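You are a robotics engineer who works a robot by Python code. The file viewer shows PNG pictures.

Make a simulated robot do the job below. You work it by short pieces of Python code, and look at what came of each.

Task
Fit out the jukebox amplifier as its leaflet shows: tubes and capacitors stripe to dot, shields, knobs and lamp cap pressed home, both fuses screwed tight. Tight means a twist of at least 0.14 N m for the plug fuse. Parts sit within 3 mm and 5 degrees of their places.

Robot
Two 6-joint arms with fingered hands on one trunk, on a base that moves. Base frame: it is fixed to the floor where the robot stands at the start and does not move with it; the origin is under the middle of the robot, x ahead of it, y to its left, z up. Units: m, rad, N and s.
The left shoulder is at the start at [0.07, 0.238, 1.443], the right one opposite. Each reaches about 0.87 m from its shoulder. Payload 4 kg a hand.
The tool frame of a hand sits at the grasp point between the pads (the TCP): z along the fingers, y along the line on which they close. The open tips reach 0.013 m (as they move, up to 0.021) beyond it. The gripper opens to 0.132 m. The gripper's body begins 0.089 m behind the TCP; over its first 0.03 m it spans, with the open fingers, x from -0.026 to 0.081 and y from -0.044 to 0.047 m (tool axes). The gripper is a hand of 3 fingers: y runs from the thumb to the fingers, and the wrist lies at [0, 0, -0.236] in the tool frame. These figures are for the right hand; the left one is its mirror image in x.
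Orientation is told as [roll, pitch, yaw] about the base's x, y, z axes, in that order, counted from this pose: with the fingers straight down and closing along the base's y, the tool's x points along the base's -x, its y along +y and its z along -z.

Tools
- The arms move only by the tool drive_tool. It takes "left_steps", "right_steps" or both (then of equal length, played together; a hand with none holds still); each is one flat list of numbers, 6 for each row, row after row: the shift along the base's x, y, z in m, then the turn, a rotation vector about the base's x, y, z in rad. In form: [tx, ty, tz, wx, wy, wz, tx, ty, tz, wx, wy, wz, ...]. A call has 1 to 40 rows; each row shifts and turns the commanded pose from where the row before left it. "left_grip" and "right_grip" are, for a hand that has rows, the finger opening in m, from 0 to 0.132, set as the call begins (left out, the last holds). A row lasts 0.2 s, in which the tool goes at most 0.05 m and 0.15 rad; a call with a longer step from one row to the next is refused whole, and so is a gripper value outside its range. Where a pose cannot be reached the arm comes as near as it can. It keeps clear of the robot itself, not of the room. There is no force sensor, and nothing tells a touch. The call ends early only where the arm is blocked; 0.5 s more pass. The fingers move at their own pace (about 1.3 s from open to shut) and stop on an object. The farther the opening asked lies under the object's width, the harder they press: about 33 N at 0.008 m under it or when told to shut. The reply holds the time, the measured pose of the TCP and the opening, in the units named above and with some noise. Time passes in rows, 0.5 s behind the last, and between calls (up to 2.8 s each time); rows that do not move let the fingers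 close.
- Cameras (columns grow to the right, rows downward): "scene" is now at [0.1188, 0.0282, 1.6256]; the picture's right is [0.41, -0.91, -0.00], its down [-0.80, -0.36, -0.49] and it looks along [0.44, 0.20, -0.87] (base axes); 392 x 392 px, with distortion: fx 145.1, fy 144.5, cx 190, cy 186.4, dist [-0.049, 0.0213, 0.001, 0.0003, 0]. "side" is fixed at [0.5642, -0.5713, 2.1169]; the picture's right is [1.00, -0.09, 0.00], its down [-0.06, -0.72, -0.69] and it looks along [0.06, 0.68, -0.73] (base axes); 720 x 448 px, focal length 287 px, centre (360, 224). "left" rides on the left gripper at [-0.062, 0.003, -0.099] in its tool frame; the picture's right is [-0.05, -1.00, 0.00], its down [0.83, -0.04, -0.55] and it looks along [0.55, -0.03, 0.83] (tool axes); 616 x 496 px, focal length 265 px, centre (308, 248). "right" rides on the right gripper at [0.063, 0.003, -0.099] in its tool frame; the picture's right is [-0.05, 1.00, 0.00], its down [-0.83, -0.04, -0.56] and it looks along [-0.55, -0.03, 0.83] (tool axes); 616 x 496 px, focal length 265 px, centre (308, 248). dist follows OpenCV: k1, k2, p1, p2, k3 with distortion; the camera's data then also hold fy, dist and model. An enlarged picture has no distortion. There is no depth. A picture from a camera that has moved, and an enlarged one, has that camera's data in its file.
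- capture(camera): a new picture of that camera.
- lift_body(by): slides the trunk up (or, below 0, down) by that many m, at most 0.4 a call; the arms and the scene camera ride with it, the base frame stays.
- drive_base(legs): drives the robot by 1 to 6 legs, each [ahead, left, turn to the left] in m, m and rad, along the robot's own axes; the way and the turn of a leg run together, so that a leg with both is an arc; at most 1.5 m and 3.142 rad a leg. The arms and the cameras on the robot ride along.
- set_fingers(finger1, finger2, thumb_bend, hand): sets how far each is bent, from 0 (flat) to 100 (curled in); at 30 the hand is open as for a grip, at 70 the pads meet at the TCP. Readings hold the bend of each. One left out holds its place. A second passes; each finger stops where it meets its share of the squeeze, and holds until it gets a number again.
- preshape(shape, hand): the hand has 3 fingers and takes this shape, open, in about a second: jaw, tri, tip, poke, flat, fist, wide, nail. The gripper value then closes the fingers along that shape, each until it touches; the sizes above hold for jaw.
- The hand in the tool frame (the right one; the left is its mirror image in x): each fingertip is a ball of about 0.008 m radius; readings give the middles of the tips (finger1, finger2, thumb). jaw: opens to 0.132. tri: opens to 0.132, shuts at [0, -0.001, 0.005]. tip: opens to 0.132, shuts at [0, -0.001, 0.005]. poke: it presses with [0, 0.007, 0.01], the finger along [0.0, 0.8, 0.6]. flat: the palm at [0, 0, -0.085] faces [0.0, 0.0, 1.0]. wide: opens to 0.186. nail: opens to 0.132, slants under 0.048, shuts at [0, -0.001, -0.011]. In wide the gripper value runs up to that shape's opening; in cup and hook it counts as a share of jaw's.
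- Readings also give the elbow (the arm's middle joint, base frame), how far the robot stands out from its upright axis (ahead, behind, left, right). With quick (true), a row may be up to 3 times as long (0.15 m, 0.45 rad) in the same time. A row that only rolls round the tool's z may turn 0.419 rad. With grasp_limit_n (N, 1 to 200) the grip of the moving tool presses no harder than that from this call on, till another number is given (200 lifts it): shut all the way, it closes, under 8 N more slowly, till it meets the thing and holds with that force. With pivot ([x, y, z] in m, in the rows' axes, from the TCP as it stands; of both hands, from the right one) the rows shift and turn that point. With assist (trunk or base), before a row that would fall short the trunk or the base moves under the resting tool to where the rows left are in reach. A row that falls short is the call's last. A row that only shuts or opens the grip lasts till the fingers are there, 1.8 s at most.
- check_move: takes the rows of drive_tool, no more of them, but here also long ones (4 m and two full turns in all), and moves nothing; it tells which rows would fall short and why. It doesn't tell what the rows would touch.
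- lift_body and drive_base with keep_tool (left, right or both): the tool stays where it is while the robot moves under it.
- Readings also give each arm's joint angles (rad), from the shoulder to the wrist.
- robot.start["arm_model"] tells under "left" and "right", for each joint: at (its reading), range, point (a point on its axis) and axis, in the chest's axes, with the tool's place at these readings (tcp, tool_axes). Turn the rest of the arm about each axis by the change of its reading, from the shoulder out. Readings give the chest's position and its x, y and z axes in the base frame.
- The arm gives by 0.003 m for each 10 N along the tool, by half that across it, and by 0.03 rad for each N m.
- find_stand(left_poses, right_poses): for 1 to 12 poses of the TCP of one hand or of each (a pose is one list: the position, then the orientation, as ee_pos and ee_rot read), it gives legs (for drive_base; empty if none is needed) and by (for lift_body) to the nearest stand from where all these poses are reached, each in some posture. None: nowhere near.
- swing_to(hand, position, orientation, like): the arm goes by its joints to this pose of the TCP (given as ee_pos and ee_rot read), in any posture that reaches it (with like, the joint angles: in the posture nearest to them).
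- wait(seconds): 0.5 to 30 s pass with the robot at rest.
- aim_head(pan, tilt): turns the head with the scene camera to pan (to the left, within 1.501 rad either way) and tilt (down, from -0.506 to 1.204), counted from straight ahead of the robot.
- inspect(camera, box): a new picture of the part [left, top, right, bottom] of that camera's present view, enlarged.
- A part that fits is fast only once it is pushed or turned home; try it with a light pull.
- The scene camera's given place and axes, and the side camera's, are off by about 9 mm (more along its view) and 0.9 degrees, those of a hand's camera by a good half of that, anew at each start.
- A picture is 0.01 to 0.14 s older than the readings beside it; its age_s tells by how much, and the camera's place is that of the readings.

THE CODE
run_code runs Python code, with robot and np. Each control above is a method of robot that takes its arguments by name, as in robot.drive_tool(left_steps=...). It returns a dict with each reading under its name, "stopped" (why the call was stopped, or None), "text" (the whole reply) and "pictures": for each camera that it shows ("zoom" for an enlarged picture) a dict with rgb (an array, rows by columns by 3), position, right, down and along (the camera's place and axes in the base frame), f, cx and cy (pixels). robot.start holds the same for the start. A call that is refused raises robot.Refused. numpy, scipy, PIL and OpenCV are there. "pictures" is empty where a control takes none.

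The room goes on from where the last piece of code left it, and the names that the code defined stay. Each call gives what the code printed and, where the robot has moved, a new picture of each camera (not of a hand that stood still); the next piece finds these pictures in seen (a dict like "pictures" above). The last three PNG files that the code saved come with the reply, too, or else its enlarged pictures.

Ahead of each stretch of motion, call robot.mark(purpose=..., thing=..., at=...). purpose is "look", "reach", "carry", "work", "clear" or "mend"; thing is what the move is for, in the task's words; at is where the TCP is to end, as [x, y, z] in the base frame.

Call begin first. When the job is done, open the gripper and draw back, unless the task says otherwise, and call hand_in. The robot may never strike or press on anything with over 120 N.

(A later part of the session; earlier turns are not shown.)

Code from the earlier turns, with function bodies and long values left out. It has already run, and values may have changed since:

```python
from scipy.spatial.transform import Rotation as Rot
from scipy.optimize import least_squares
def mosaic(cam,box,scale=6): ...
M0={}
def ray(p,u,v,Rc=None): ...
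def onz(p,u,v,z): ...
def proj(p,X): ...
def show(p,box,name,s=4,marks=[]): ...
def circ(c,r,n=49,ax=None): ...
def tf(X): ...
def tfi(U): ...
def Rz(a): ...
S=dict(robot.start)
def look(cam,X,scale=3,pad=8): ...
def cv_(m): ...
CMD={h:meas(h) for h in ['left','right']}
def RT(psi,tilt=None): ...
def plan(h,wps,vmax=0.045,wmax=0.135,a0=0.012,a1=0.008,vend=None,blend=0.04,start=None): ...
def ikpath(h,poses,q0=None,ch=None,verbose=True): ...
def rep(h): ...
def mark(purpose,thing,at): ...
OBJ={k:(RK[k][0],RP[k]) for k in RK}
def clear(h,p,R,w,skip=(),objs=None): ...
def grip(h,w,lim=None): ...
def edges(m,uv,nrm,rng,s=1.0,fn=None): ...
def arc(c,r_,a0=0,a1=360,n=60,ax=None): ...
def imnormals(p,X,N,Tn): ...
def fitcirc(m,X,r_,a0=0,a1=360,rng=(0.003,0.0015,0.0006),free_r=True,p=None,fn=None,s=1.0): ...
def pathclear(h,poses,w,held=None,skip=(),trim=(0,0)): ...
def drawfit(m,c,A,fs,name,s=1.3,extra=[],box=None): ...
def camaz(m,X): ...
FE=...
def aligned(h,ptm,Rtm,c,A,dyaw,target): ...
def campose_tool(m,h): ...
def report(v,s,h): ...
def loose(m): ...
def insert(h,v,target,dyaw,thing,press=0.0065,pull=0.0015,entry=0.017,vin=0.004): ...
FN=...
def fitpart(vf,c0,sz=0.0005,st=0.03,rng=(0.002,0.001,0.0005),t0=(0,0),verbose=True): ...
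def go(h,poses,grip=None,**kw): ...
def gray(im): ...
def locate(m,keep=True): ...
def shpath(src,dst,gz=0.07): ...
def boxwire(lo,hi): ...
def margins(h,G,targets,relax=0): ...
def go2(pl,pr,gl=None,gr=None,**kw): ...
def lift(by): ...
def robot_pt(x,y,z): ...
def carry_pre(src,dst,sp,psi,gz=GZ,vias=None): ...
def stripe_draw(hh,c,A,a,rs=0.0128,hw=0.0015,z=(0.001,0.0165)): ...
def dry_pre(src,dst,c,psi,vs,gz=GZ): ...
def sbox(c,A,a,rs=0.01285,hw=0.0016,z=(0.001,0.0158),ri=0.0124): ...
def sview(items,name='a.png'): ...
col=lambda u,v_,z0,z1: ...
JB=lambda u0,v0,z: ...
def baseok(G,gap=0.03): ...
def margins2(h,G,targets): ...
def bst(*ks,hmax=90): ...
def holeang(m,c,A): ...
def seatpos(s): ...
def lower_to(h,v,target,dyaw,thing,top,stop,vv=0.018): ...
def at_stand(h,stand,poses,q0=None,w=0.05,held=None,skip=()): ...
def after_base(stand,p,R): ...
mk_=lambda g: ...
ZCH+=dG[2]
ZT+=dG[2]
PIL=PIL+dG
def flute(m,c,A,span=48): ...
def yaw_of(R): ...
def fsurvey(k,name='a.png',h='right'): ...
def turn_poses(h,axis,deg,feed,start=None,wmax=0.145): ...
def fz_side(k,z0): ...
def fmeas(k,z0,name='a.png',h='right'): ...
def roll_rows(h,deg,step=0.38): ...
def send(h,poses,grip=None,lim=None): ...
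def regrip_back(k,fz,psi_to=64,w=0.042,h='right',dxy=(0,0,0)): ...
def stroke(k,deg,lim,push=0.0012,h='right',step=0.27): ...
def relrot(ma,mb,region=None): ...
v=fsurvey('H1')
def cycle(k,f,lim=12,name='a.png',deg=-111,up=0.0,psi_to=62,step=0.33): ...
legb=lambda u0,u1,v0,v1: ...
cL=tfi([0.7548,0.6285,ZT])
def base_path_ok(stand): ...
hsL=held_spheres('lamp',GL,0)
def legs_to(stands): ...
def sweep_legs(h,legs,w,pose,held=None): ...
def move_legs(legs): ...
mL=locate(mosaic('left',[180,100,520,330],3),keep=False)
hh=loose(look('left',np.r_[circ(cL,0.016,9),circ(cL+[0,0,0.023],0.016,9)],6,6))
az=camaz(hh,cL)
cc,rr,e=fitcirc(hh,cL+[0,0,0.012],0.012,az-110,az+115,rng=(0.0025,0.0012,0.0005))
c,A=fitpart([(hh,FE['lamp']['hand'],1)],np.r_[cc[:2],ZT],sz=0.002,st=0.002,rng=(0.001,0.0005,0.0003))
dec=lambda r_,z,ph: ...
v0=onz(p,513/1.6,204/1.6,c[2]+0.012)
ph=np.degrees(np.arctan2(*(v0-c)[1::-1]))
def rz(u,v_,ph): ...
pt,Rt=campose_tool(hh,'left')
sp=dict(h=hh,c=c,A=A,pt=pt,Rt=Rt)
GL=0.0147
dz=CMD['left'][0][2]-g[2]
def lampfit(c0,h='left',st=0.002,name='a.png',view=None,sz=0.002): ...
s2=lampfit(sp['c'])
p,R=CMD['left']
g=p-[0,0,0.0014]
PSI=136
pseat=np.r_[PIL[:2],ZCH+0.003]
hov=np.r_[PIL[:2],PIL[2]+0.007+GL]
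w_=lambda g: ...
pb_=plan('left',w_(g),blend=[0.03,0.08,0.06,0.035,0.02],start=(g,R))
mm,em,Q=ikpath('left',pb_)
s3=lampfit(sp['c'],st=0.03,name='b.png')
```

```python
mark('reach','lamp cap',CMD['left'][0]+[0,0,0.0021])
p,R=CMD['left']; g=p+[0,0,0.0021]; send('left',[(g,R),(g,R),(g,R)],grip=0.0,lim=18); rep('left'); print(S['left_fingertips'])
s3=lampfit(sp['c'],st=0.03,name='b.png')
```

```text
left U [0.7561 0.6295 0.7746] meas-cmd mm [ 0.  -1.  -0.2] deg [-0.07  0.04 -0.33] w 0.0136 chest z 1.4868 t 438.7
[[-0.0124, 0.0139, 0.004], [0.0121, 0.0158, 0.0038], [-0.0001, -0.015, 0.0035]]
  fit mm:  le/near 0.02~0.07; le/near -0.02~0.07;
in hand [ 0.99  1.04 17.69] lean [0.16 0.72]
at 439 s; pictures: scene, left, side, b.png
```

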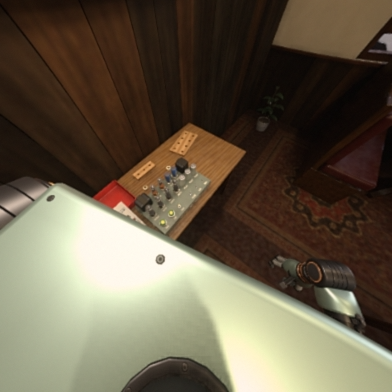

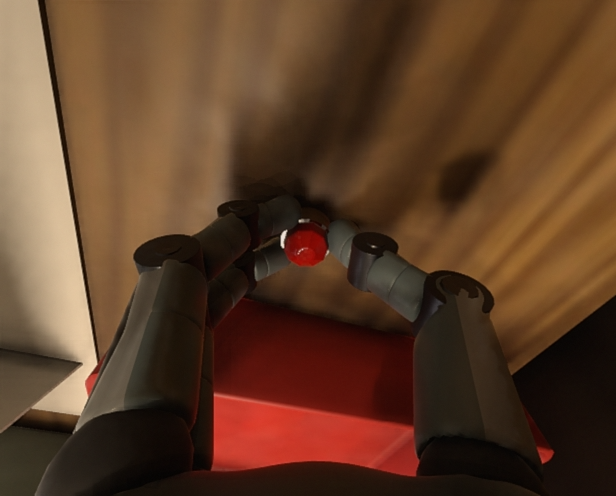

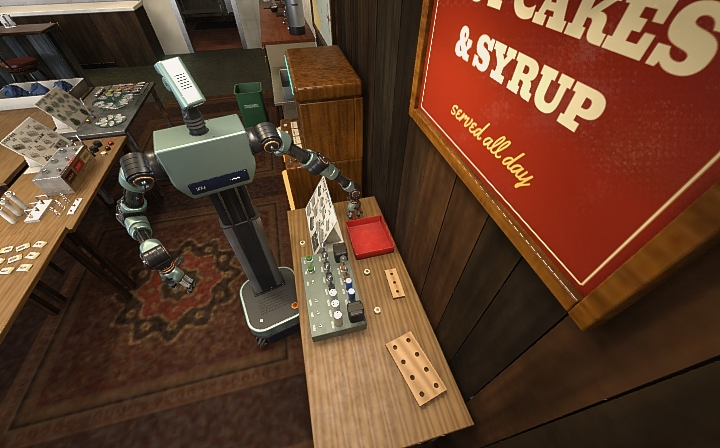

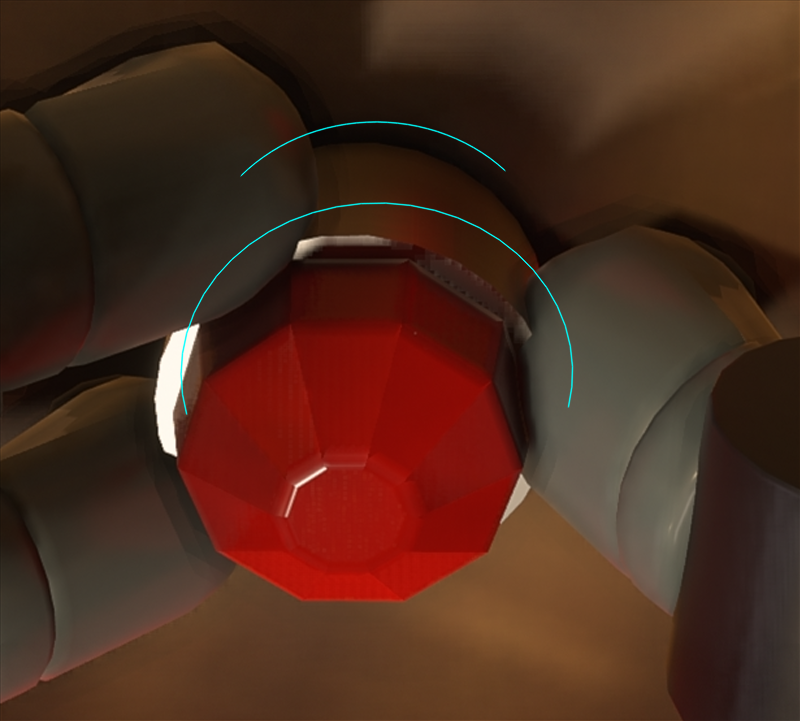

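```python
def lampV(c,R):
    a=np.radians(36*np.arange(10)); u=np.stack([np.cos(a),np.sin(a),0*a],1)
    return [c+(u*r_+[0,0,z])@R.T for r_,z in [(0.0108,0.012),(0.00995,0.018),(0.0034,0.0228)]]
def lamp_edges(m,c,R,iters=(0.0006,0.0004,0.0003),name='a.png',verbose=True):
    p=cv_(m)
    def feats(c,R):
        F,Sh,T=lampV(c,R); d=R.T@(p['position']-c); az=np.degrees(np.arctan2(d[1],d[0])); P=[];N=[];Tn=[];W=[]
        for i in range(10):
            mid=(36*i+18-az+180)%360-180; j=(i+1)%10
            for V,use,w in ((Sh,abs(mid)>95,1.0),(Sh,abs(mid)<40,0.5),(F,abs(mid)<22,0.5),(T,abs(mid)<80,0.3)):
                if use:
                    t=(V[j]-V[i])/np.linalg.norm(V[j]-V[i]); n=np.cross(t,R[:,2])
                    for s_ in np.linspace(0.15,0.85,6): P.append(V[i]*(1-s_)+V[j]*s_); N.append(n); Tn.append(t); W.append(w)
        for r_,z,a0,a1,w in ARCS:
            q=arc(c+R[:,2]*z,r_,az+a0,az+a1,max(6,int(abs(a1-a0)/3)),R); P+=list(q[0]); N+=list(q[1]); Tn+=list(q[2]); W+=[w]*len(q[0])
        return np.array(P),np.array(N),np.array(Tn),np.array(W)
    for rg in iters:
        P,N,Tn,W=feats(c,R); uv,n=imnormals(p,P,N,Tn); ppm=m['f']/((c-p['position'])@p['along']); e,g_=edges(m,uv,n,max(rg*ppm,2.0)); L=(P-c)@R
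        w=W*np.minimum(g_/np.median(g_),1)
        def res(x):
            r_=((proj(p,c+x[:3]/1000+L@(Rot.from_rotvec(x[3:]/100).as_matrix()@R).T)-e)*n).sum(1)*w; return np.r_[np.sign(r_)*1.0*np.sqrt(np.log1p(r_**2)),x[:3]*0.3,x[3:]*0.1]
        s_=least_squares(res,np.zeros(6)); x=s_.x; c=c+x[:3]/1000; R=Rot.from_rotvec(x[3:]/100).as_matrix()@R
    if name: show(p,[0,0,m['rgb'].shape[1],m['rgb'].shape[0]],name,1.3,[np.r_[V,V[:1]] for V in lampV(c,R)]+[circ(c,0.0119,ax=R),circ(c+R[:,2]*0.012,0.01193,ax=R)])
    if verbose: print('  edge rms px %.2f'%np.sqrt(np.mean(s_.fun[:-6]**2)))
    return c,R
ARCS=[(0.01193,0.012,-10,14,1.0),(0.01193,0.012,-95,-68,1.0),(0.0119,0.0,-8,50,0.7)]
m_=s3['h']; p=cv_(m_); az=camaz(m_,s3['c'])
pts=[(1,0,(402,323)),(1,1,(291,323)),(1,2,(206,384)),(1,3,(177,467)),(1,4,(220,551)),(1,5,(303,600)),(1,6,(406,601)),(1,7,(487,551)),(1,8,(521,468)),(1,9,(492,384)),(0,0,(408,261)),(0,1,(293,261)),(0,9,(502,320)),(2,1,(327,467)),(2,0,(366,467)),(2,2,(296,486)),(2,3,(286,517))]
def rs_(x):
    V=lampV(s3['c']+x[:3]/1000,Rot.from_rotvec(x[3:]/100).as_matrix()@Rz(np.radians(az-18))); return np.concatenate([proj(p,V[a][i])-(np.array(q)+0.5)/1.3 for a,i,q in pts])
s_=least_squares(rs_,np.zeros(6)); x=s_.x; c=s3['c']+x[:3]/1000; Rl=Rot.from_rotvec(x[3:]/100).as_matrix()@Rz(np.radians(az-18)); print('pnp rms',np.sqrt(np.mean(s_.fun**2)))
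pr_=lambda c,R,o:print('in hand',np.round(o['Rt'].T@(c-o['pt'])*1000,2),'axis in tool',np.round(np.degrees(o['Rt'].T@R[:,2])[:2],2))
pr_(c,Rl,s3)
ARCS=[(0.01193,0.012,-14,10,1.0),(0.01193,0.012,68,95,1.0),(0.0119,0.0,-50,8,0.7)]
c,Rl=lamp_edges(m_,c,Rl); pr_(c,Rl,s3); INH=(s3['Rt'].T@(c-s3['pt']),s3['Rt'].T@Rl)
az2=camaz(s2['h'],s2['c']); A0=ARCS; ARCS=[(0.01193,0.012,-100,100,1.0),(0.0119,0,-45,45,0.7)]; c2_,R2_=lamp_edges(s2['h'],s2['c']-[0,0,0.0005],Rz(np.radians(az2)),iters=(0.0008,0.0005,0.0003),name='b.png'); pr_(c2_,R2_,s2); ARCS=A0
```

```text
pnp rms 0.9595569158205101
in hand [ 1.58  1.93 15.04] axis in tool [0.22 1.67]
  edge rms px 0.39
in hand [ 1.04  1.85 14.54] axis in tool [1.01 2.28]
  edge rms px 0.36
in hand [-0.04  0.66 15.48] axis in tool [ 0.44 -0.3 ]
at 439 s; pictures: a.png, b.png
```

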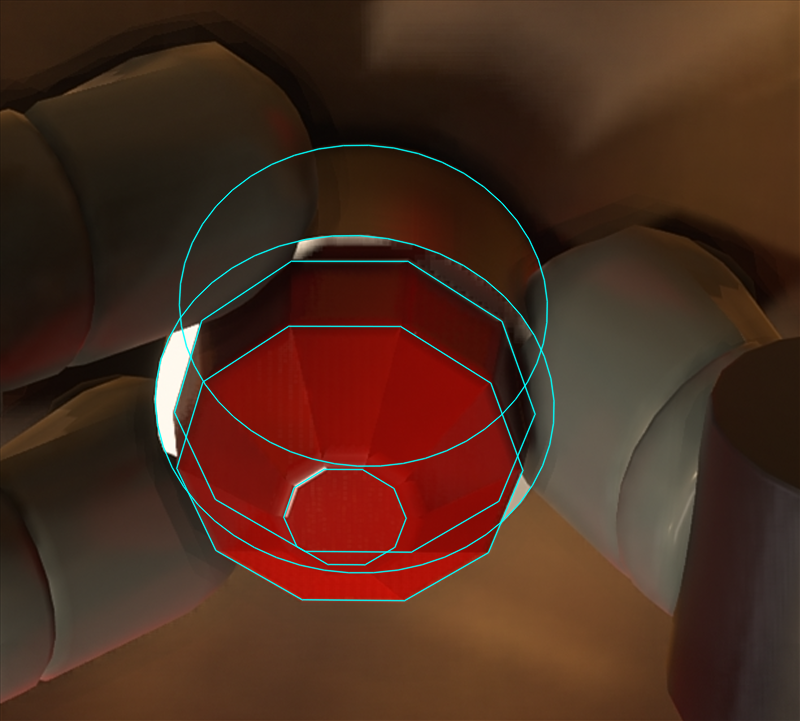

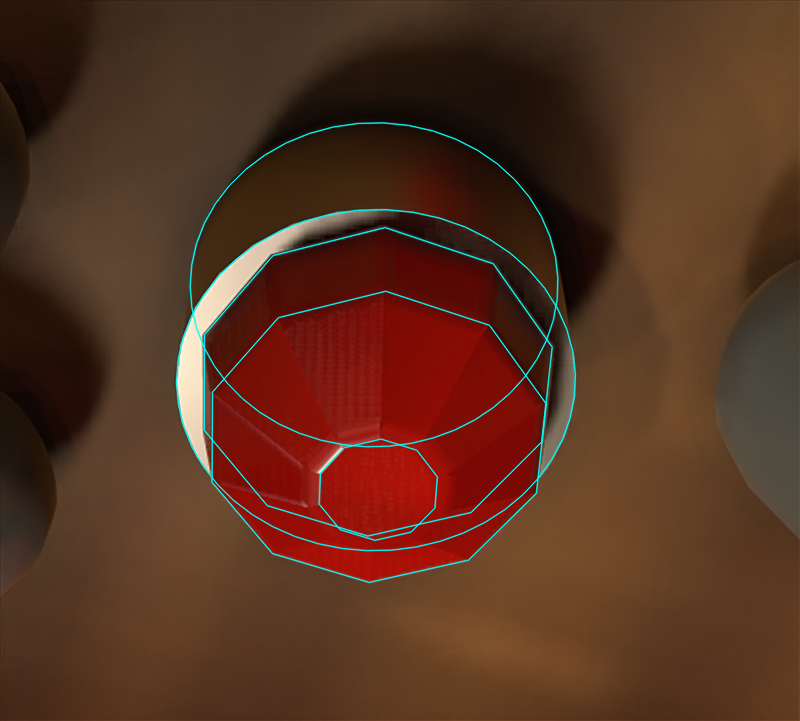

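```python
hov=np.r_[PIL[:2],PIL[2]+0.007+GL]-RT(PSI)@np.array([0.001,0.0018,0])
pb_=plan('left',w_(CMD['left'][0]),blend=[0.03,0.08,0.06,0.035,0.02]); pathclear('left',pb_,0.018,held=hsL,skip=['table'])
mark('carry','lamp cap',pseat+[0,0,GL]); go('left',pb_)
def lsurvey(name='a.png'):
    global INH
    mm=locate(mosaic('left',[0,0,616,400],3)); pt,Rt=campose_tool(mm,'left'); c0=pt+Rt@INH[0]
    hh=look('left',np.r_[circ(c0,0.016,9),circ(c0+[0,0,0.023],0.016,9)],6,6); hh['view']=mm['view']
    c,R=lamp_edges(hh,c0,Rt@INH[1],iters=(0.001,0.0006,0.0004,0.0003),name=name); INH=(Rt.T@(c-pt),Rt.T@R)
    v=dict(m=mm,h=hh,pt=pt,Rt=Rt,c=c,A=R); report(v,pseat,'left'); print('axis in tool',np.round(np.degrees(INH[1][:2,2]),2)); return v
v=lsurvey()
dd=look('side',[PIL],6); dd['view']=M0['side']['view']; uv=proj(cv_(dd),PIL); show(cv_(dd),[uv[0]-60,uv[1]-70,uv[0]+60,uv[1]+40],'b.png',6,[circ(v['c'],0.012,ax=v['A']),circ(PIL,0.005)])
```

```text
clearance hand 0.0194 tray row 0 of 24
  clearance held 0.0224 chassis row 23 of 24
  clearance arm 0.0451 O3 row 23 of 24
rows 24 joint margins [0.25 0.37 0.53 1.19 0.15 0.26] ik err 0.0000 q end [-0.03 -0.02  1.5  -0.02 -1.47 -1.  ]
left U [0.4249 0.1768 0.8666] meas-cmd mm [-0.9 -1.3 -0.6] deg [-0.07 -0.41 -0.13] w 0.0127 chest z 1.4868 t 444.7
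  refine left 12 dv [-0.99  0.86 -0.93  1.57 -0.29  0.37] rms 0.16
  edge rms px 0.43
base-socket [-0.52 -1.57 20.14] lean [ 0.27 -2.08] tool-cmd [-0.75 -1.46  0.53] in hand [ 1.16  1.77 15.39]
axis in tool [1.95 1.11]
at 445 s; pictures: scene, left, side, a.png, b.png
```

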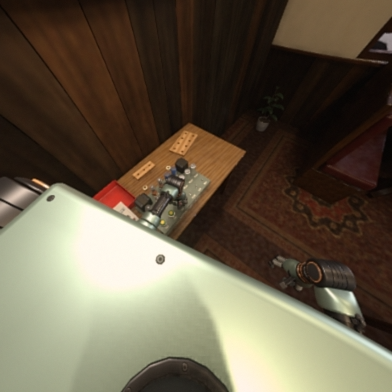

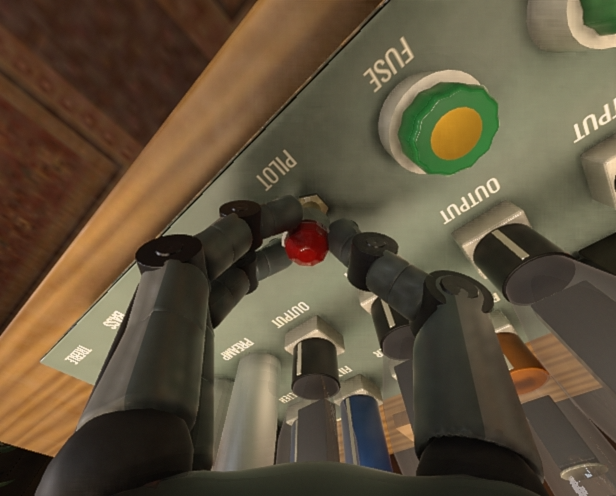

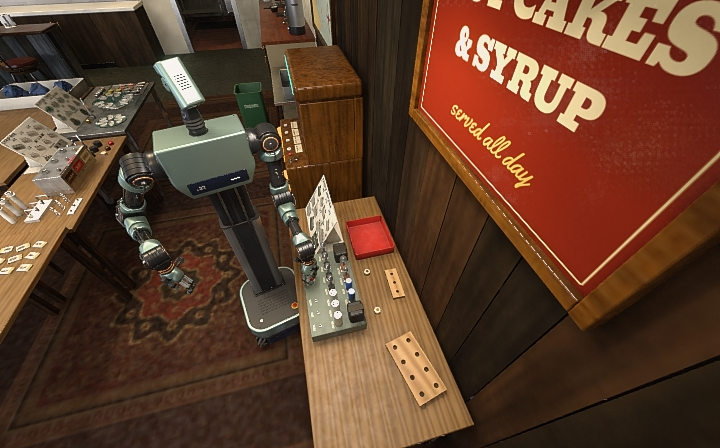

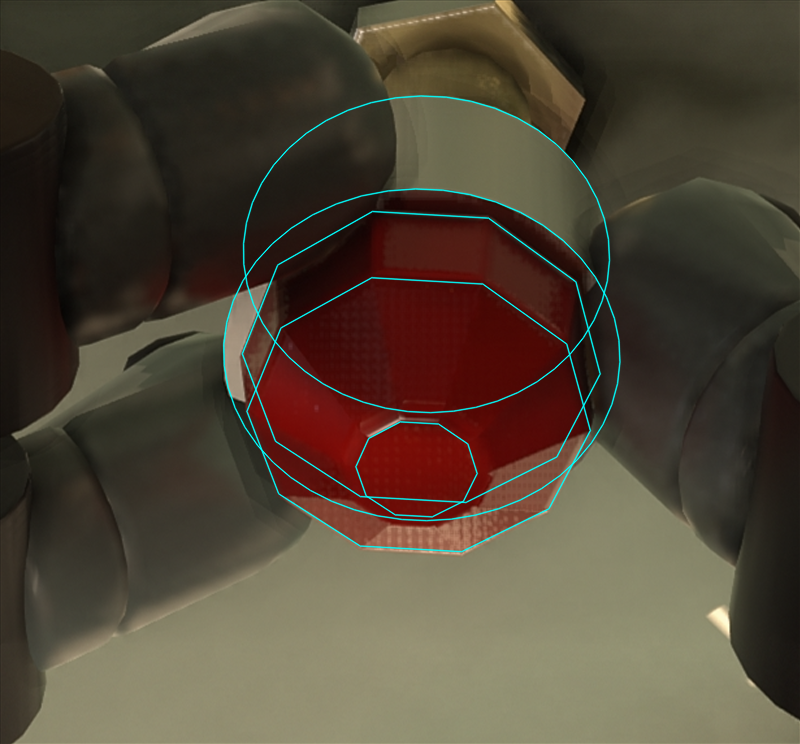

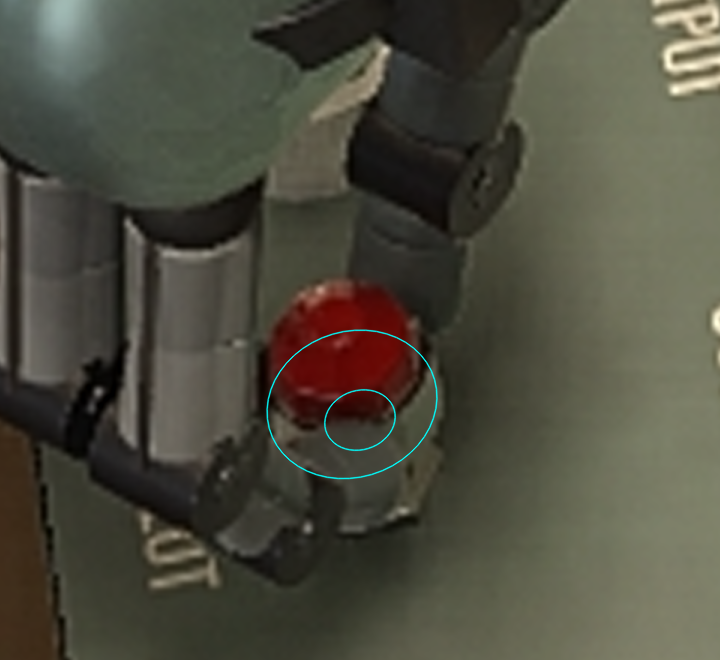

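```python
hh=v['h']; p=cv_(hh); az=camaz(hh,PIL)
for zn in (0.003,):
    cc,rr,e=fitcirc(hh,np.r_[PIL[:2],ZCH+zn],0.006,az-60,az+50,rng=(0.0008,0.0004),free_r=True); print('bulb foot',tf(cc-PIL)[:2]*1000,rr,e)
pS=cv_(dd); red=lambda I:(I[...,0]-np.maximum(I[...,1],I[...,2]))
FN['red']=red
def side_off(c,R):
    F,Sh,T=lampV(c,R); az=camaz(dd,c); P,N,Tn=arc(c+R[:,2]*0.018,0.0097,az+180-85,az+180+85,30,R); uv,n=imnormals(pS,P,N,Tn); e,g_=edges(dd,uv,n,3.0)
    P2,N2,T2=arc(c+R[:,2]*0.012,0.0105,az-20,az+60,16,R); uv2,n2=imnormals(pS,P2,N2,T2); e2,g2=edges(dd,uv2,n2,3.0)
    n_=np.r_[n,n2]; r_=(np.r_[e-uv,e2-uv2]*n_).sum(1); x=least_squares(lambda x:n_@x[:2]+x[2]-r_,[0,0,0],loss='cauchy',f_scale=0.4).x; ppm=dd['f']/((c-pS['position'])@pS['along']); return np.round(x/ppm*1000,2)
print('side residual mm (right,down,size)',side_off(v['c'],v['A']))
ry=(v['c']+v['A'][:,2]*0.015-p['position']); ry/=-ry[2]
for dz in (0.0009,0.0015): print(dz,side_off(v['c']-ry*dz,v['A']),tf(v['c']-ry*dz-pseat)*1000)
c_=v['c']-ry*0.0009; uv=proj(pS,c_+[0,0,0.012]); show(pS,[uv[0]-30,uv[1]-30,uv[0]+30,uv[1]+30],'b.png',12,[np.r_[V,V[:1]] for V in lampV(c_,v['A'])]+[circ(c_,0.012,ax=v['A'])])
show(p,[200,0,500,150],'a.png',3,[circ(np.r_[PIL[:2],ZCH+0.003],0.006)])
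```

```text
bulb foot [-1.44    1.5863] 0.004102187032421175 0.3211709211069738
side residual mm (right,down,size) [0.54 0.09 0.29]
0.0009 [1.2  0.84 0.17] [-0.9506 -1.1855 21.0412]
0.0015 [1.49 1.27 0.16] [-1.2371 -0.9302 21.6412]
at 445 s; pictures: b.png, a.png
```

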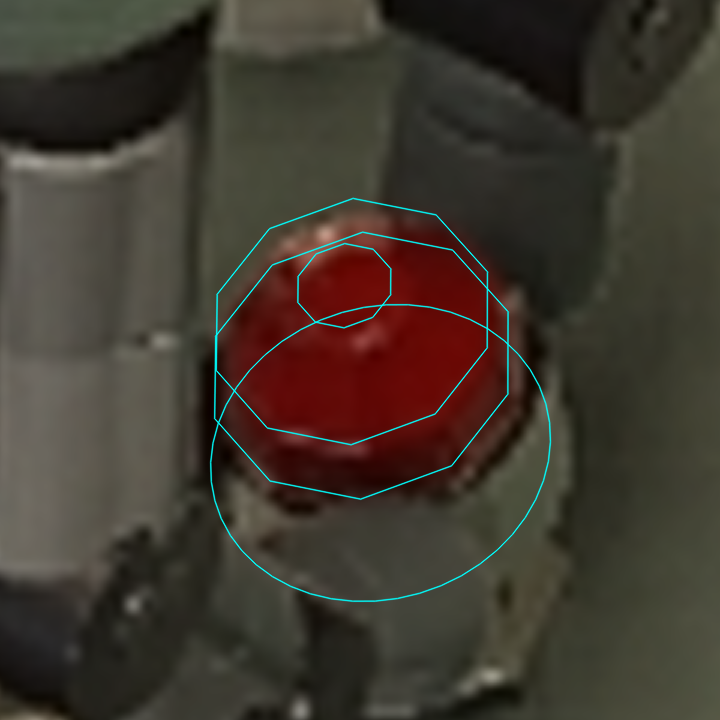

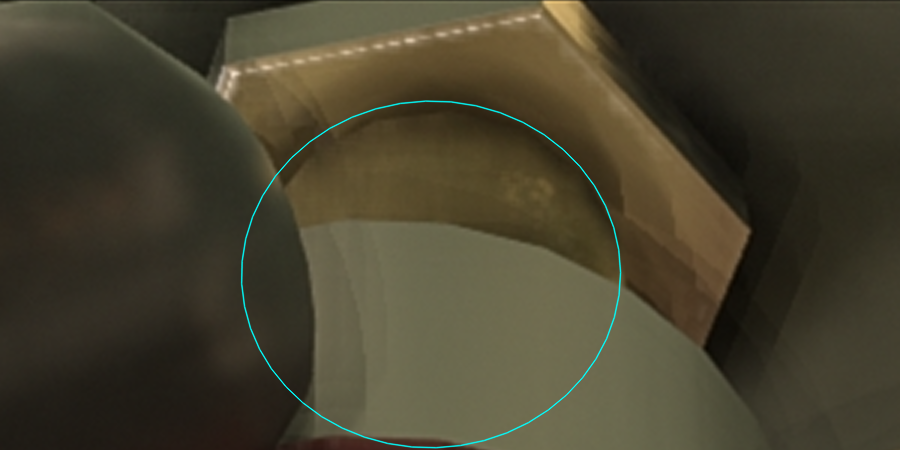

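```python
v['c']=v['c']+ry*0.0002
st_,R_=aligned('left',v['pt'],v['Rt'],v['c'],v['A'],0,pseat); cl=min((clear('left',st_+[0,0,dz],R_,0.014,['chassis']) for dz in np.arange(-0.002,0.02,0.002)),key=lambda t:t[0]); print(cl); assert cl[0]>0.006
seat,Rs=insert('left',v,pseat,0.0,'lamp cap',entry=0.0165,pull=0.003,press=0.006)
v=lsurvey(); dd=look('side',[PIL],6); dd['view']=M0['side']['view']; pS=cv_(dd); print('side residual',side_off(v['c'],v['A']))
uv=proj(pS,PIL); show(pS,[uv[0]-40,uv[1]-40,uv[0]+40,uv[1]+40],'b.png',9,[circ(v['c'],0.012,ax=v['A'])])
```

```text
(np.float64(0.020620115616979965), 'H2')
rows 11 joint margins [1.09 0.38 0.99 2.84 0.56 2.  ] ik err 0.0000 q end [-0.06 -0.02  1.47 -0.02 -1.38 -1.  ]
left U [0.4253 0.1795 0.8479] meas-cmd mm [-0.1  0.8 -2.8] deg [0.18 0.23 0.08] w 0.0134 chest z 1.4866 t 447.2
  refine left 12 dv [-0.82 -0.82  0.17  0.51  0.2   0.74] rms 0.26
  edge rms px 0.43
base-socket [-0.42  0.7   2.25] lean [ 1.57 -1.27] tool-cmd [-0.09  0.15 -1.29] in hand [ 0.74  1.62 15.02]
axis in tool [3.72 0.92]
side residual [0.57 0.11 0.38]
at 447 s; pictures: scene, left, side, a.png, b.png
```

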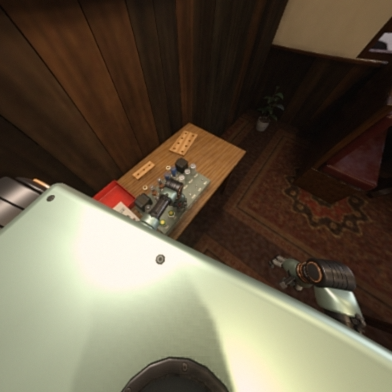

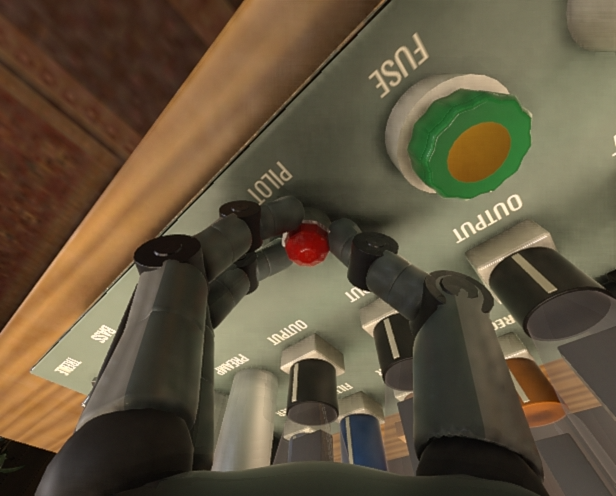

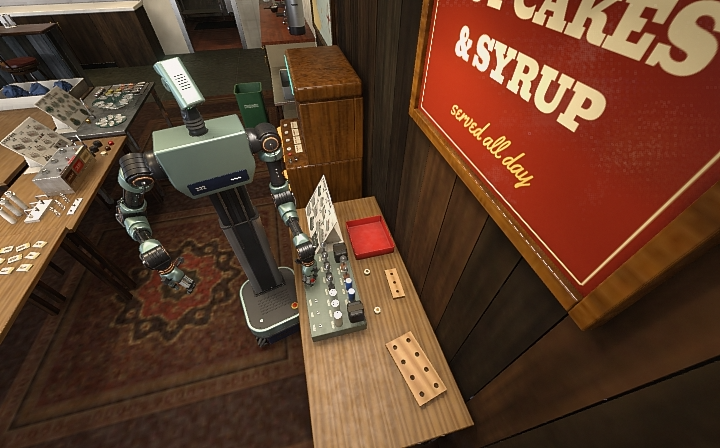

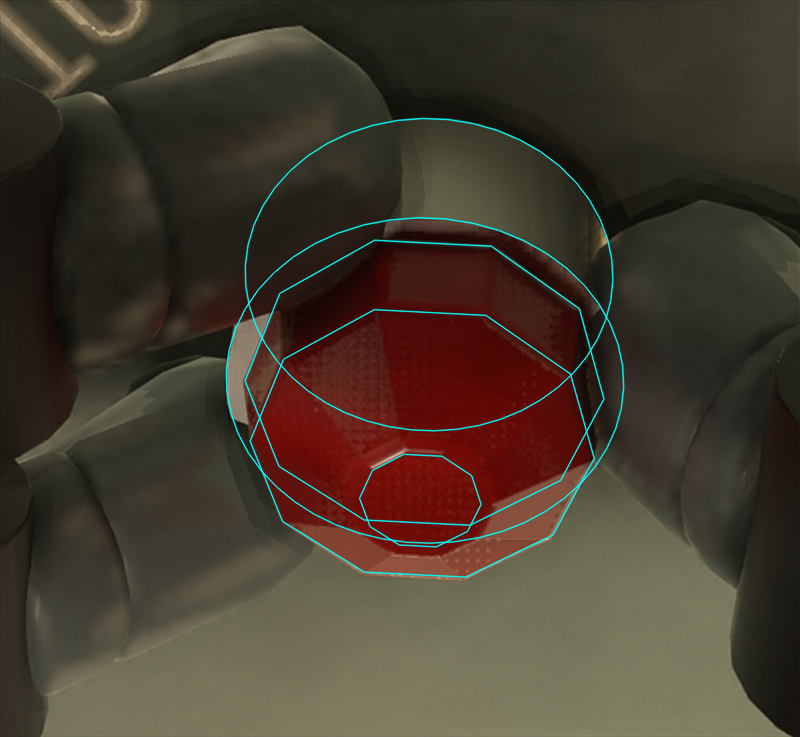

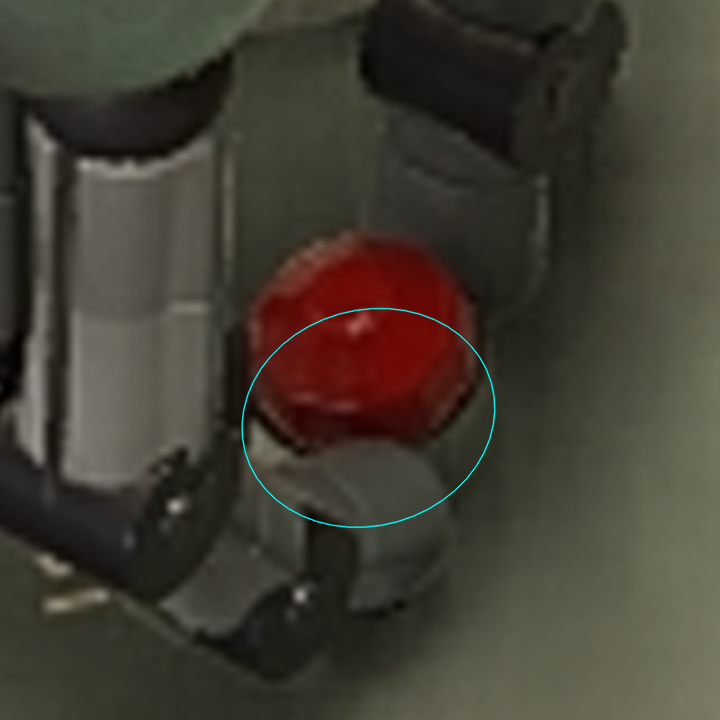

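```python
va=v; dda=dd
go('left',[(CMD['left'][0]+[0,0,0.0013],CMD['left'][1])])
v=lsurvey(); dd=look('side',[PIL],6); dd['view']=M0['side']['view']; pS=cv_(dd); print('side residual vs the earlier pose',side_off(va['c'],va['A']),'tool moved',tf(v['pt']-va['pt'])*1000)
```

```text
rows 1 joint margins [1.09 0.38 1.03 2.84 0.63 2.  ] ik err 0.0000 q end [-0.06 -0.02  1.48 -0.02 -1.38 -1.  ]
left U [0.4249 0.181  0.8511] meas-cmd mm [-0.5  2.2 -0.9] deg [0.06 0.27 0.02] w 0.0133 chest z 1.4871 t 447.9
  refine left 12 dv [-1.47  0.07  0.13 -1.49 -0.45  1.62] rms 0.29
  edge rms px 0.43
base-socket [-0.52  1.    5.16] lean [ 2.61 -0.7 ] tool-cmd [-0.03  0.55  0.05] in hand [ 0.69  1.79 14.75]
axis in tool [ 4.14 -0.15]
side residual vs the earlier pose [ 0.28 -1.61  0.15] tool moved [0.0594 0.4048 2.6395]
at 448 s; pictures: scene, side, a.png
```

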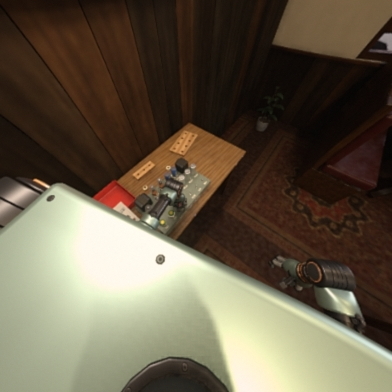

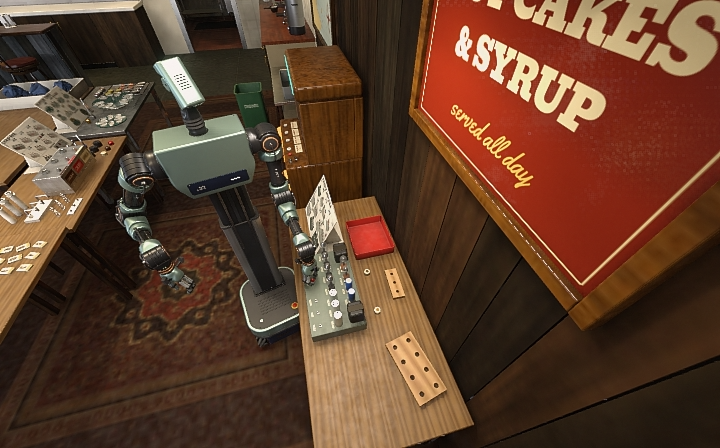

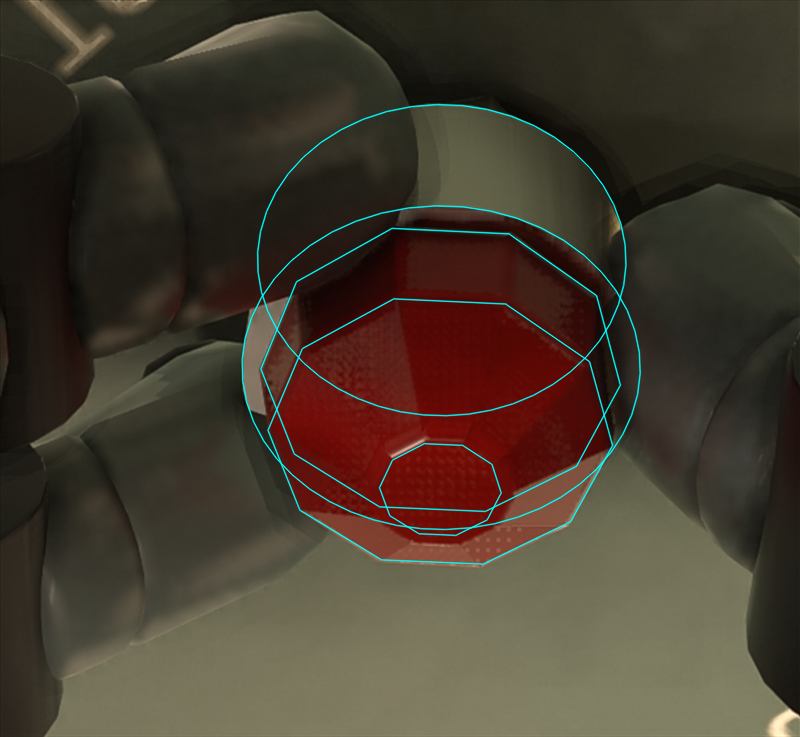

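```python
mark('work','lamp cap',seat+[0,0,0.0015])
ps=[(seat+[0,0,z],Rs) for z in (0.002,-0.001,-0.004,-0.006,-0.006)]; go('left',ps)
vb=lsurvey('b.png'); dd=look('side',[PIL],6); dd['view']=M0['side']['view']; pS=cv_(dd); print('pressed: side residual vs the earlier pose',side_off(va['c'],va['A']))
go('left',[(seat+[0,0,z],Rs) for z in (-0.002,0.0012,0.0024)])
v=lsurvey(); dd=look('side',[PIL],6); dd['view']=M0['side']['view']; pS=cv_(dd); print('side residual vs the earlier pose',side_off(va['c'],va['A']),'tool vs earlier',tf(v['pt']-va['pt'])*1000,'vs pressed',tf(v['pt']-vb['pt'])*1000)
```

```text
rows 5 joint margins [1.1  0.38 1.05 2.84 0.64 2.  ] ik err 0.0000 q end [-0.05 -0.02  1.43 -0.02 -1.34 -1.  ]
left U [0.4258 0.179  0.8472] meas-cmd mm [0.4 0.3 5.5] deg [-0.19  0.11 -0.09] w 0.0138 chest z 1.4878 t 449.0
  refine left 12 dv [ 1.36  0.45 -1.54 -0.17  1.61  0.57] rms 0.26
  edge rms px 0.51
base-socket [-0.08  0.68  1.98] lean [ 1.36 -1.44] tool-cmd [ 0.15 -0.02  5.92] in hand [ 0.69  1.43 13.51]
axis in tool [3.99 1.35]
pressed: side residual vs the earlier pose [1.08 0.4  0.31]
rows 3 joint margins [1.11 0.39 1.06 2.85 0.64 2.  ] ik err 0.0000 q end [-0.05 -0.01  1.45 -0.02 -1.37 -1.  ]
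left U [0.4252 0.178  0.8499] meas-cmd mm [-0.2 -0.8 -0.2] deg [ 0.22  0.19 -0.14] w 0.0138 chest z 1.4865 t 449.9
  refine left 12 dv [-0.49  1.17  0.36  0.97  1.06  0.07] rms 0.26
  edge rms px 0.43
base-socket [-0.4   0.57  3.37] lean [ 3.25 -0.24] tool-cmd [0.09 0.02 0.  ] in hand [ 0.65  1.71 14.6 ]
axis in tool [ 4.21 -0.94]
side residual vs the earlier pose [ 0.95 -0.64  0.27] tool vs earlier [ 0.18   -0.1314  0.6961] vs pressed [-0.0585  0.0375  2.4849]
at 450 s; pictures: scene, side, b.png, a.png
```

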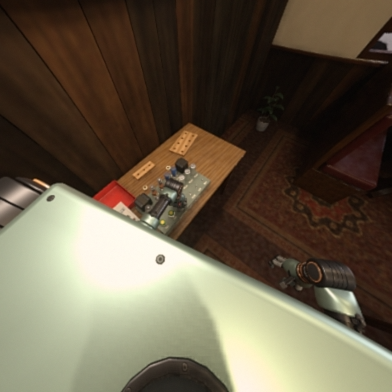

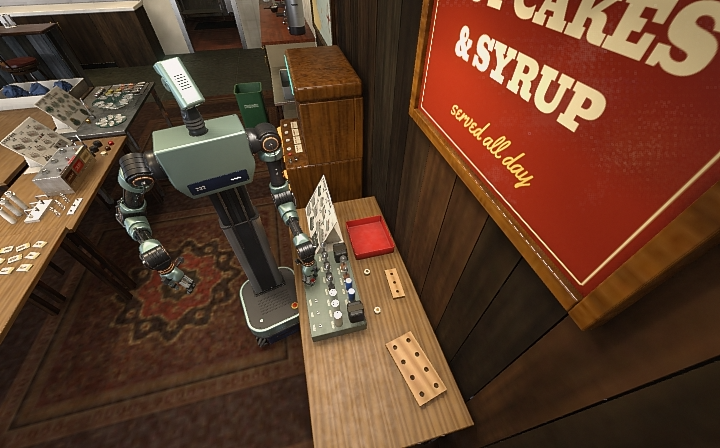

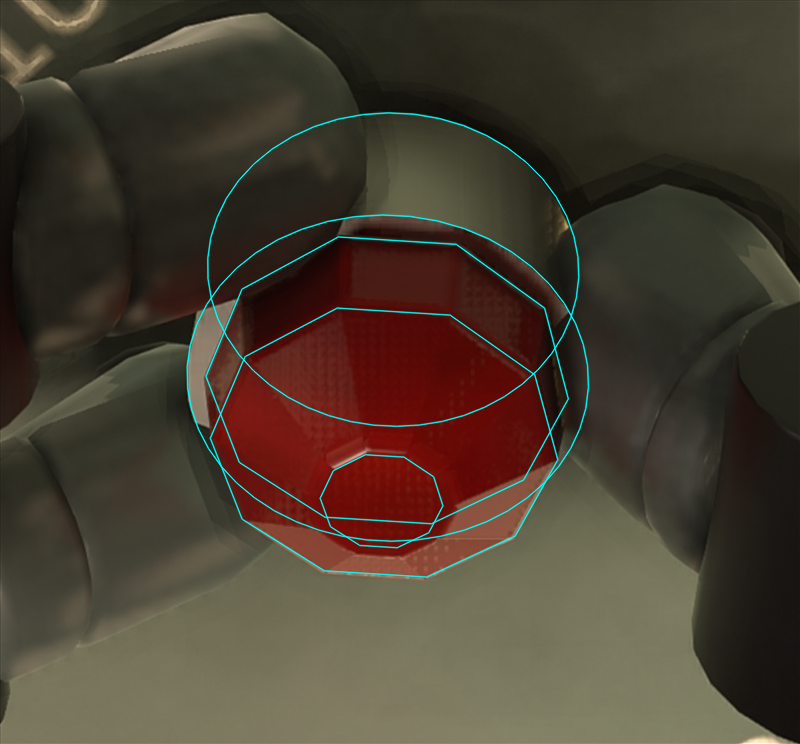

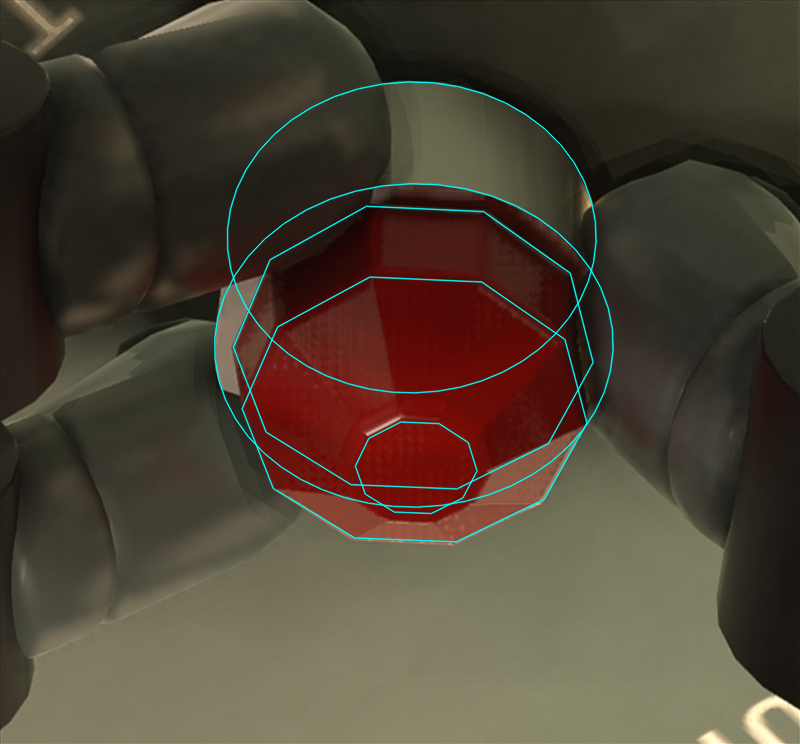

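```python
mark('mend','lamp cap',seat+[0,0,0.0005])
send('left',[(seat+[0,0,0.0005],Rs)]); grip('left',0.03)
mm=locate(mosaic('left',[0,0,616,400],3)); pt,Rt=campose_tool(mm,'left'); c0=pseat+[0,0,0.001]
hh=look('left',np.r_[circ(c0,0.016,9),circ(c0+[0,0,0.023],0.016,9)],6,6); hh['view']=mm['view']
A0=ARCS; ARCS=[(0.01193,0.012,-100,100,1.0),(0.0119,0,-55,55,0.7)]
c,R=lamp_edges(hh,v['c']-[0,0,0.002],v['A'],iters=(0.0015,0.001,0.0006,0.0004,0.0003)); vr=dict(m=mm,h=hh,pt=pt,Rt=Rt,c=c,A=R); report(vr,pseat,'left'); ARCS=A0
dd=look('side',[PIL],6); dd['view']=M0['side']['view']; pS=cv_(dd); print('side residual',side_off(c,R))
uv=proj(pS,c+[0,0,0.012]); show(pS,[uv[0]-30,uv[1]-30,uv[0]+30,uv[1]+30],'b.png',12,[np.r_[V,V[:1]] for V in lampV(c,R)]+[circ(c,0.012,ax=R)])
```

```text
left U [0.4269 0.1798 0.8472] meas-cmd mm [ 1.5  1.  -1. ] deg [ 0.06  0.11 -0.14] w 0.0291 chest z 1.4865 t 451.6
tips [[-0.0114, 0.0227, 0.0049], [0.0112, 0.0236, 0.0049], [0.0001, -0.024, 0.0047]] [61.0, 60.0, 61.0]
  refine left 10 dv [ 0.01  1.11 -0.29 -1.42 -1.29 -0.5 ] rms 0.24
  edge rms px 0.42
base-socket [0.01 0.78 1.67] lean [ 1.53 -1.58] tool-cmd [1.26 1.47 0.34] in hand [ 0.95  3.14 14.77]
side residual [0.34 0.11 0.16]
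at 452 s; pictures: scene, left, side, a.png, b.png
```

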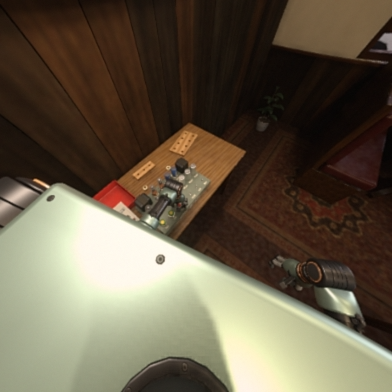

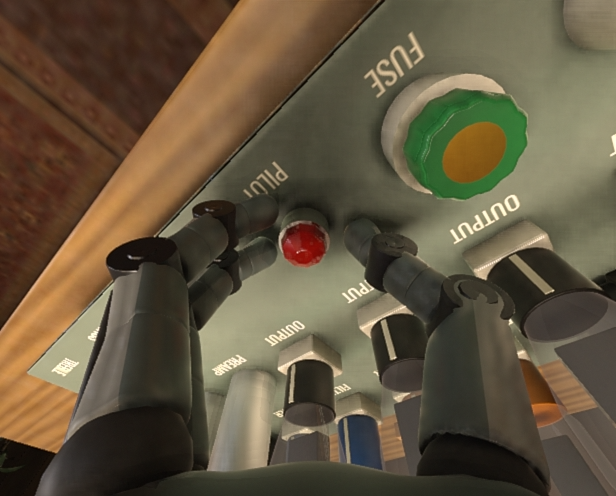

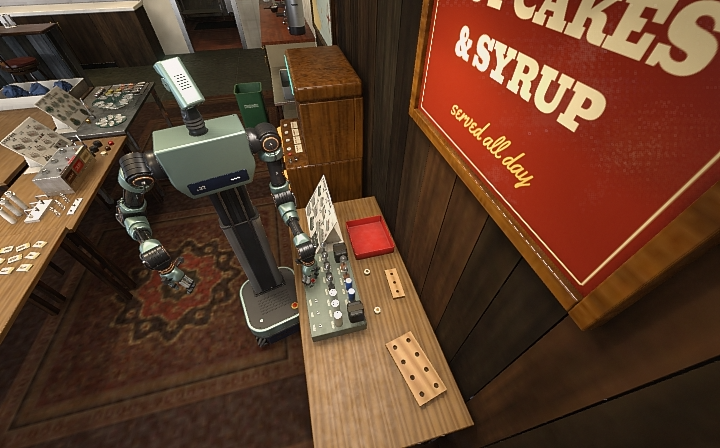

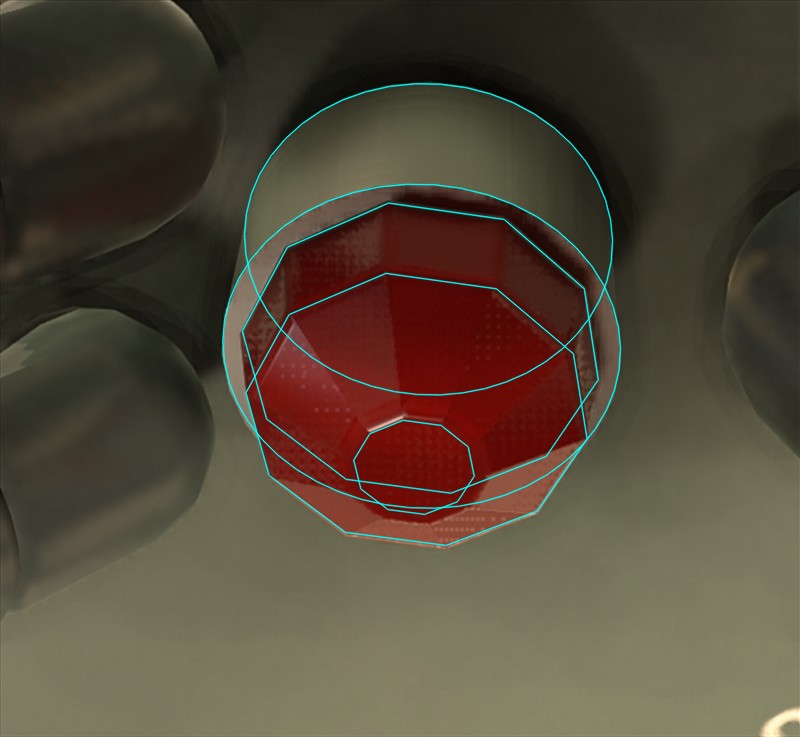

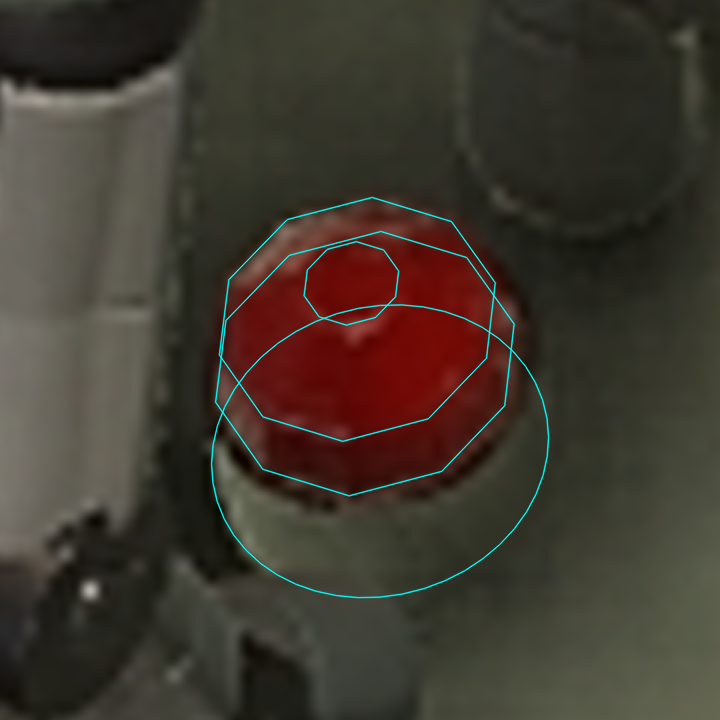

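```python
CMD['left']=(vr['pt'],vr['Rt']); Rg=RT(136); axis=PIL+tfi([0.0002,0.0002,0]); zb=vr['c'][2]
g=np.r_[axis[:2],zb+0.0146]-Rg@np.array([0.0003,0.0014,0]); mark('work','lamp cap',g)
send('left',[(g,Rg)]); grip('left',0.0,22)
def lsurv2(name='a.png'):
    global dd,pS
    mm=locate(mosaic('left',[0,0,616,400],3),keep=False); pt,Rt=campose_tool(mm,'left')
    dd=look('side',[PIL],6); dd['view']=M0['side']['view']; pS=cv_(dd)
    print('tool-cmd',np.round(tf(pt-CMD['left'][0])*1000,2),'tool z over g %.2f'%((pt[2]-g[2])*1000),'side residual vs rest pose',side_off(vr['c'],vr['A']),'w',S['left_gripper_width'])
    hh=look('left',np.r_[circ(vr['c'],0.016,9),circ(vr['c']+[0,0,0.023],0.016,9)],6,6); hh['view']=mm['view']
    show(cv_(hh),[0,0,616,hh['rgb'].shape[0]],name,1.2,[np.r_[V,V[:1]] for V in lampV(vr['c'],vr['A'])[1:]]+[circ(vr['c']+vr['A'][:,2]*0.012,0.01193,ax=vr['A'])]); return dict(pt=pt,Rt=Rt,h=hh)
l0=lsurv2('c.png')
go('left',[(g-[0,0,z],Rg) for z in (0.003,0.006,0.0085,0.0098,0.0098)]); l1=lsurv2('b.png')
```

```text
left U [0.4262 0.1777 0.8477] meas-cmd mm [-0.1  0.2 -0.7] deg [-0.33  0.16 -0.19] w 0.013 chest z 1.487 t 453.7
tips [[-0.0115, 0.0129, 0.005], [0.0116, 0.014, 0.0056], [-0.0003, -0.0151, 0.0044]] [67.0, 67.0, 66.0]
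  refine left 11 dv [ 0.74  0.57 -0.03  0.3  -1.93  1.3 ] rms 0.24
tool-cmd [-0.15  0.18  0.17] tool z over g 0.17 side residual vs rest pose [0.05 0.42 0.15] w 0.013
rows 5 joint margins [1.13 0.39 1.1  2.85 0.61 2.  ] ik err 0.0000 q end [-0.01 -0.01  1.38 -0.01 -1.37 -1.  ]
left U [0.4267 0.1773 0.8442] meas-cmd mm [ 0.5 -0.2  5.6] deg [-0.65 -0.09 -0.19] w 0.0137 chest z 1.4869 t 454.9
  refine left 11 dv [0.49 0.7  0.78 0.43 0.98 0.79] rms 0.26
tool-cmd [-0.18  0.05  7.49] tool z over g -2.31 side residual vs rest pose [0.07 0.59 0.22] w 0.0137
at 455 s; pictures: scene, left, side, c.png, b.png
```

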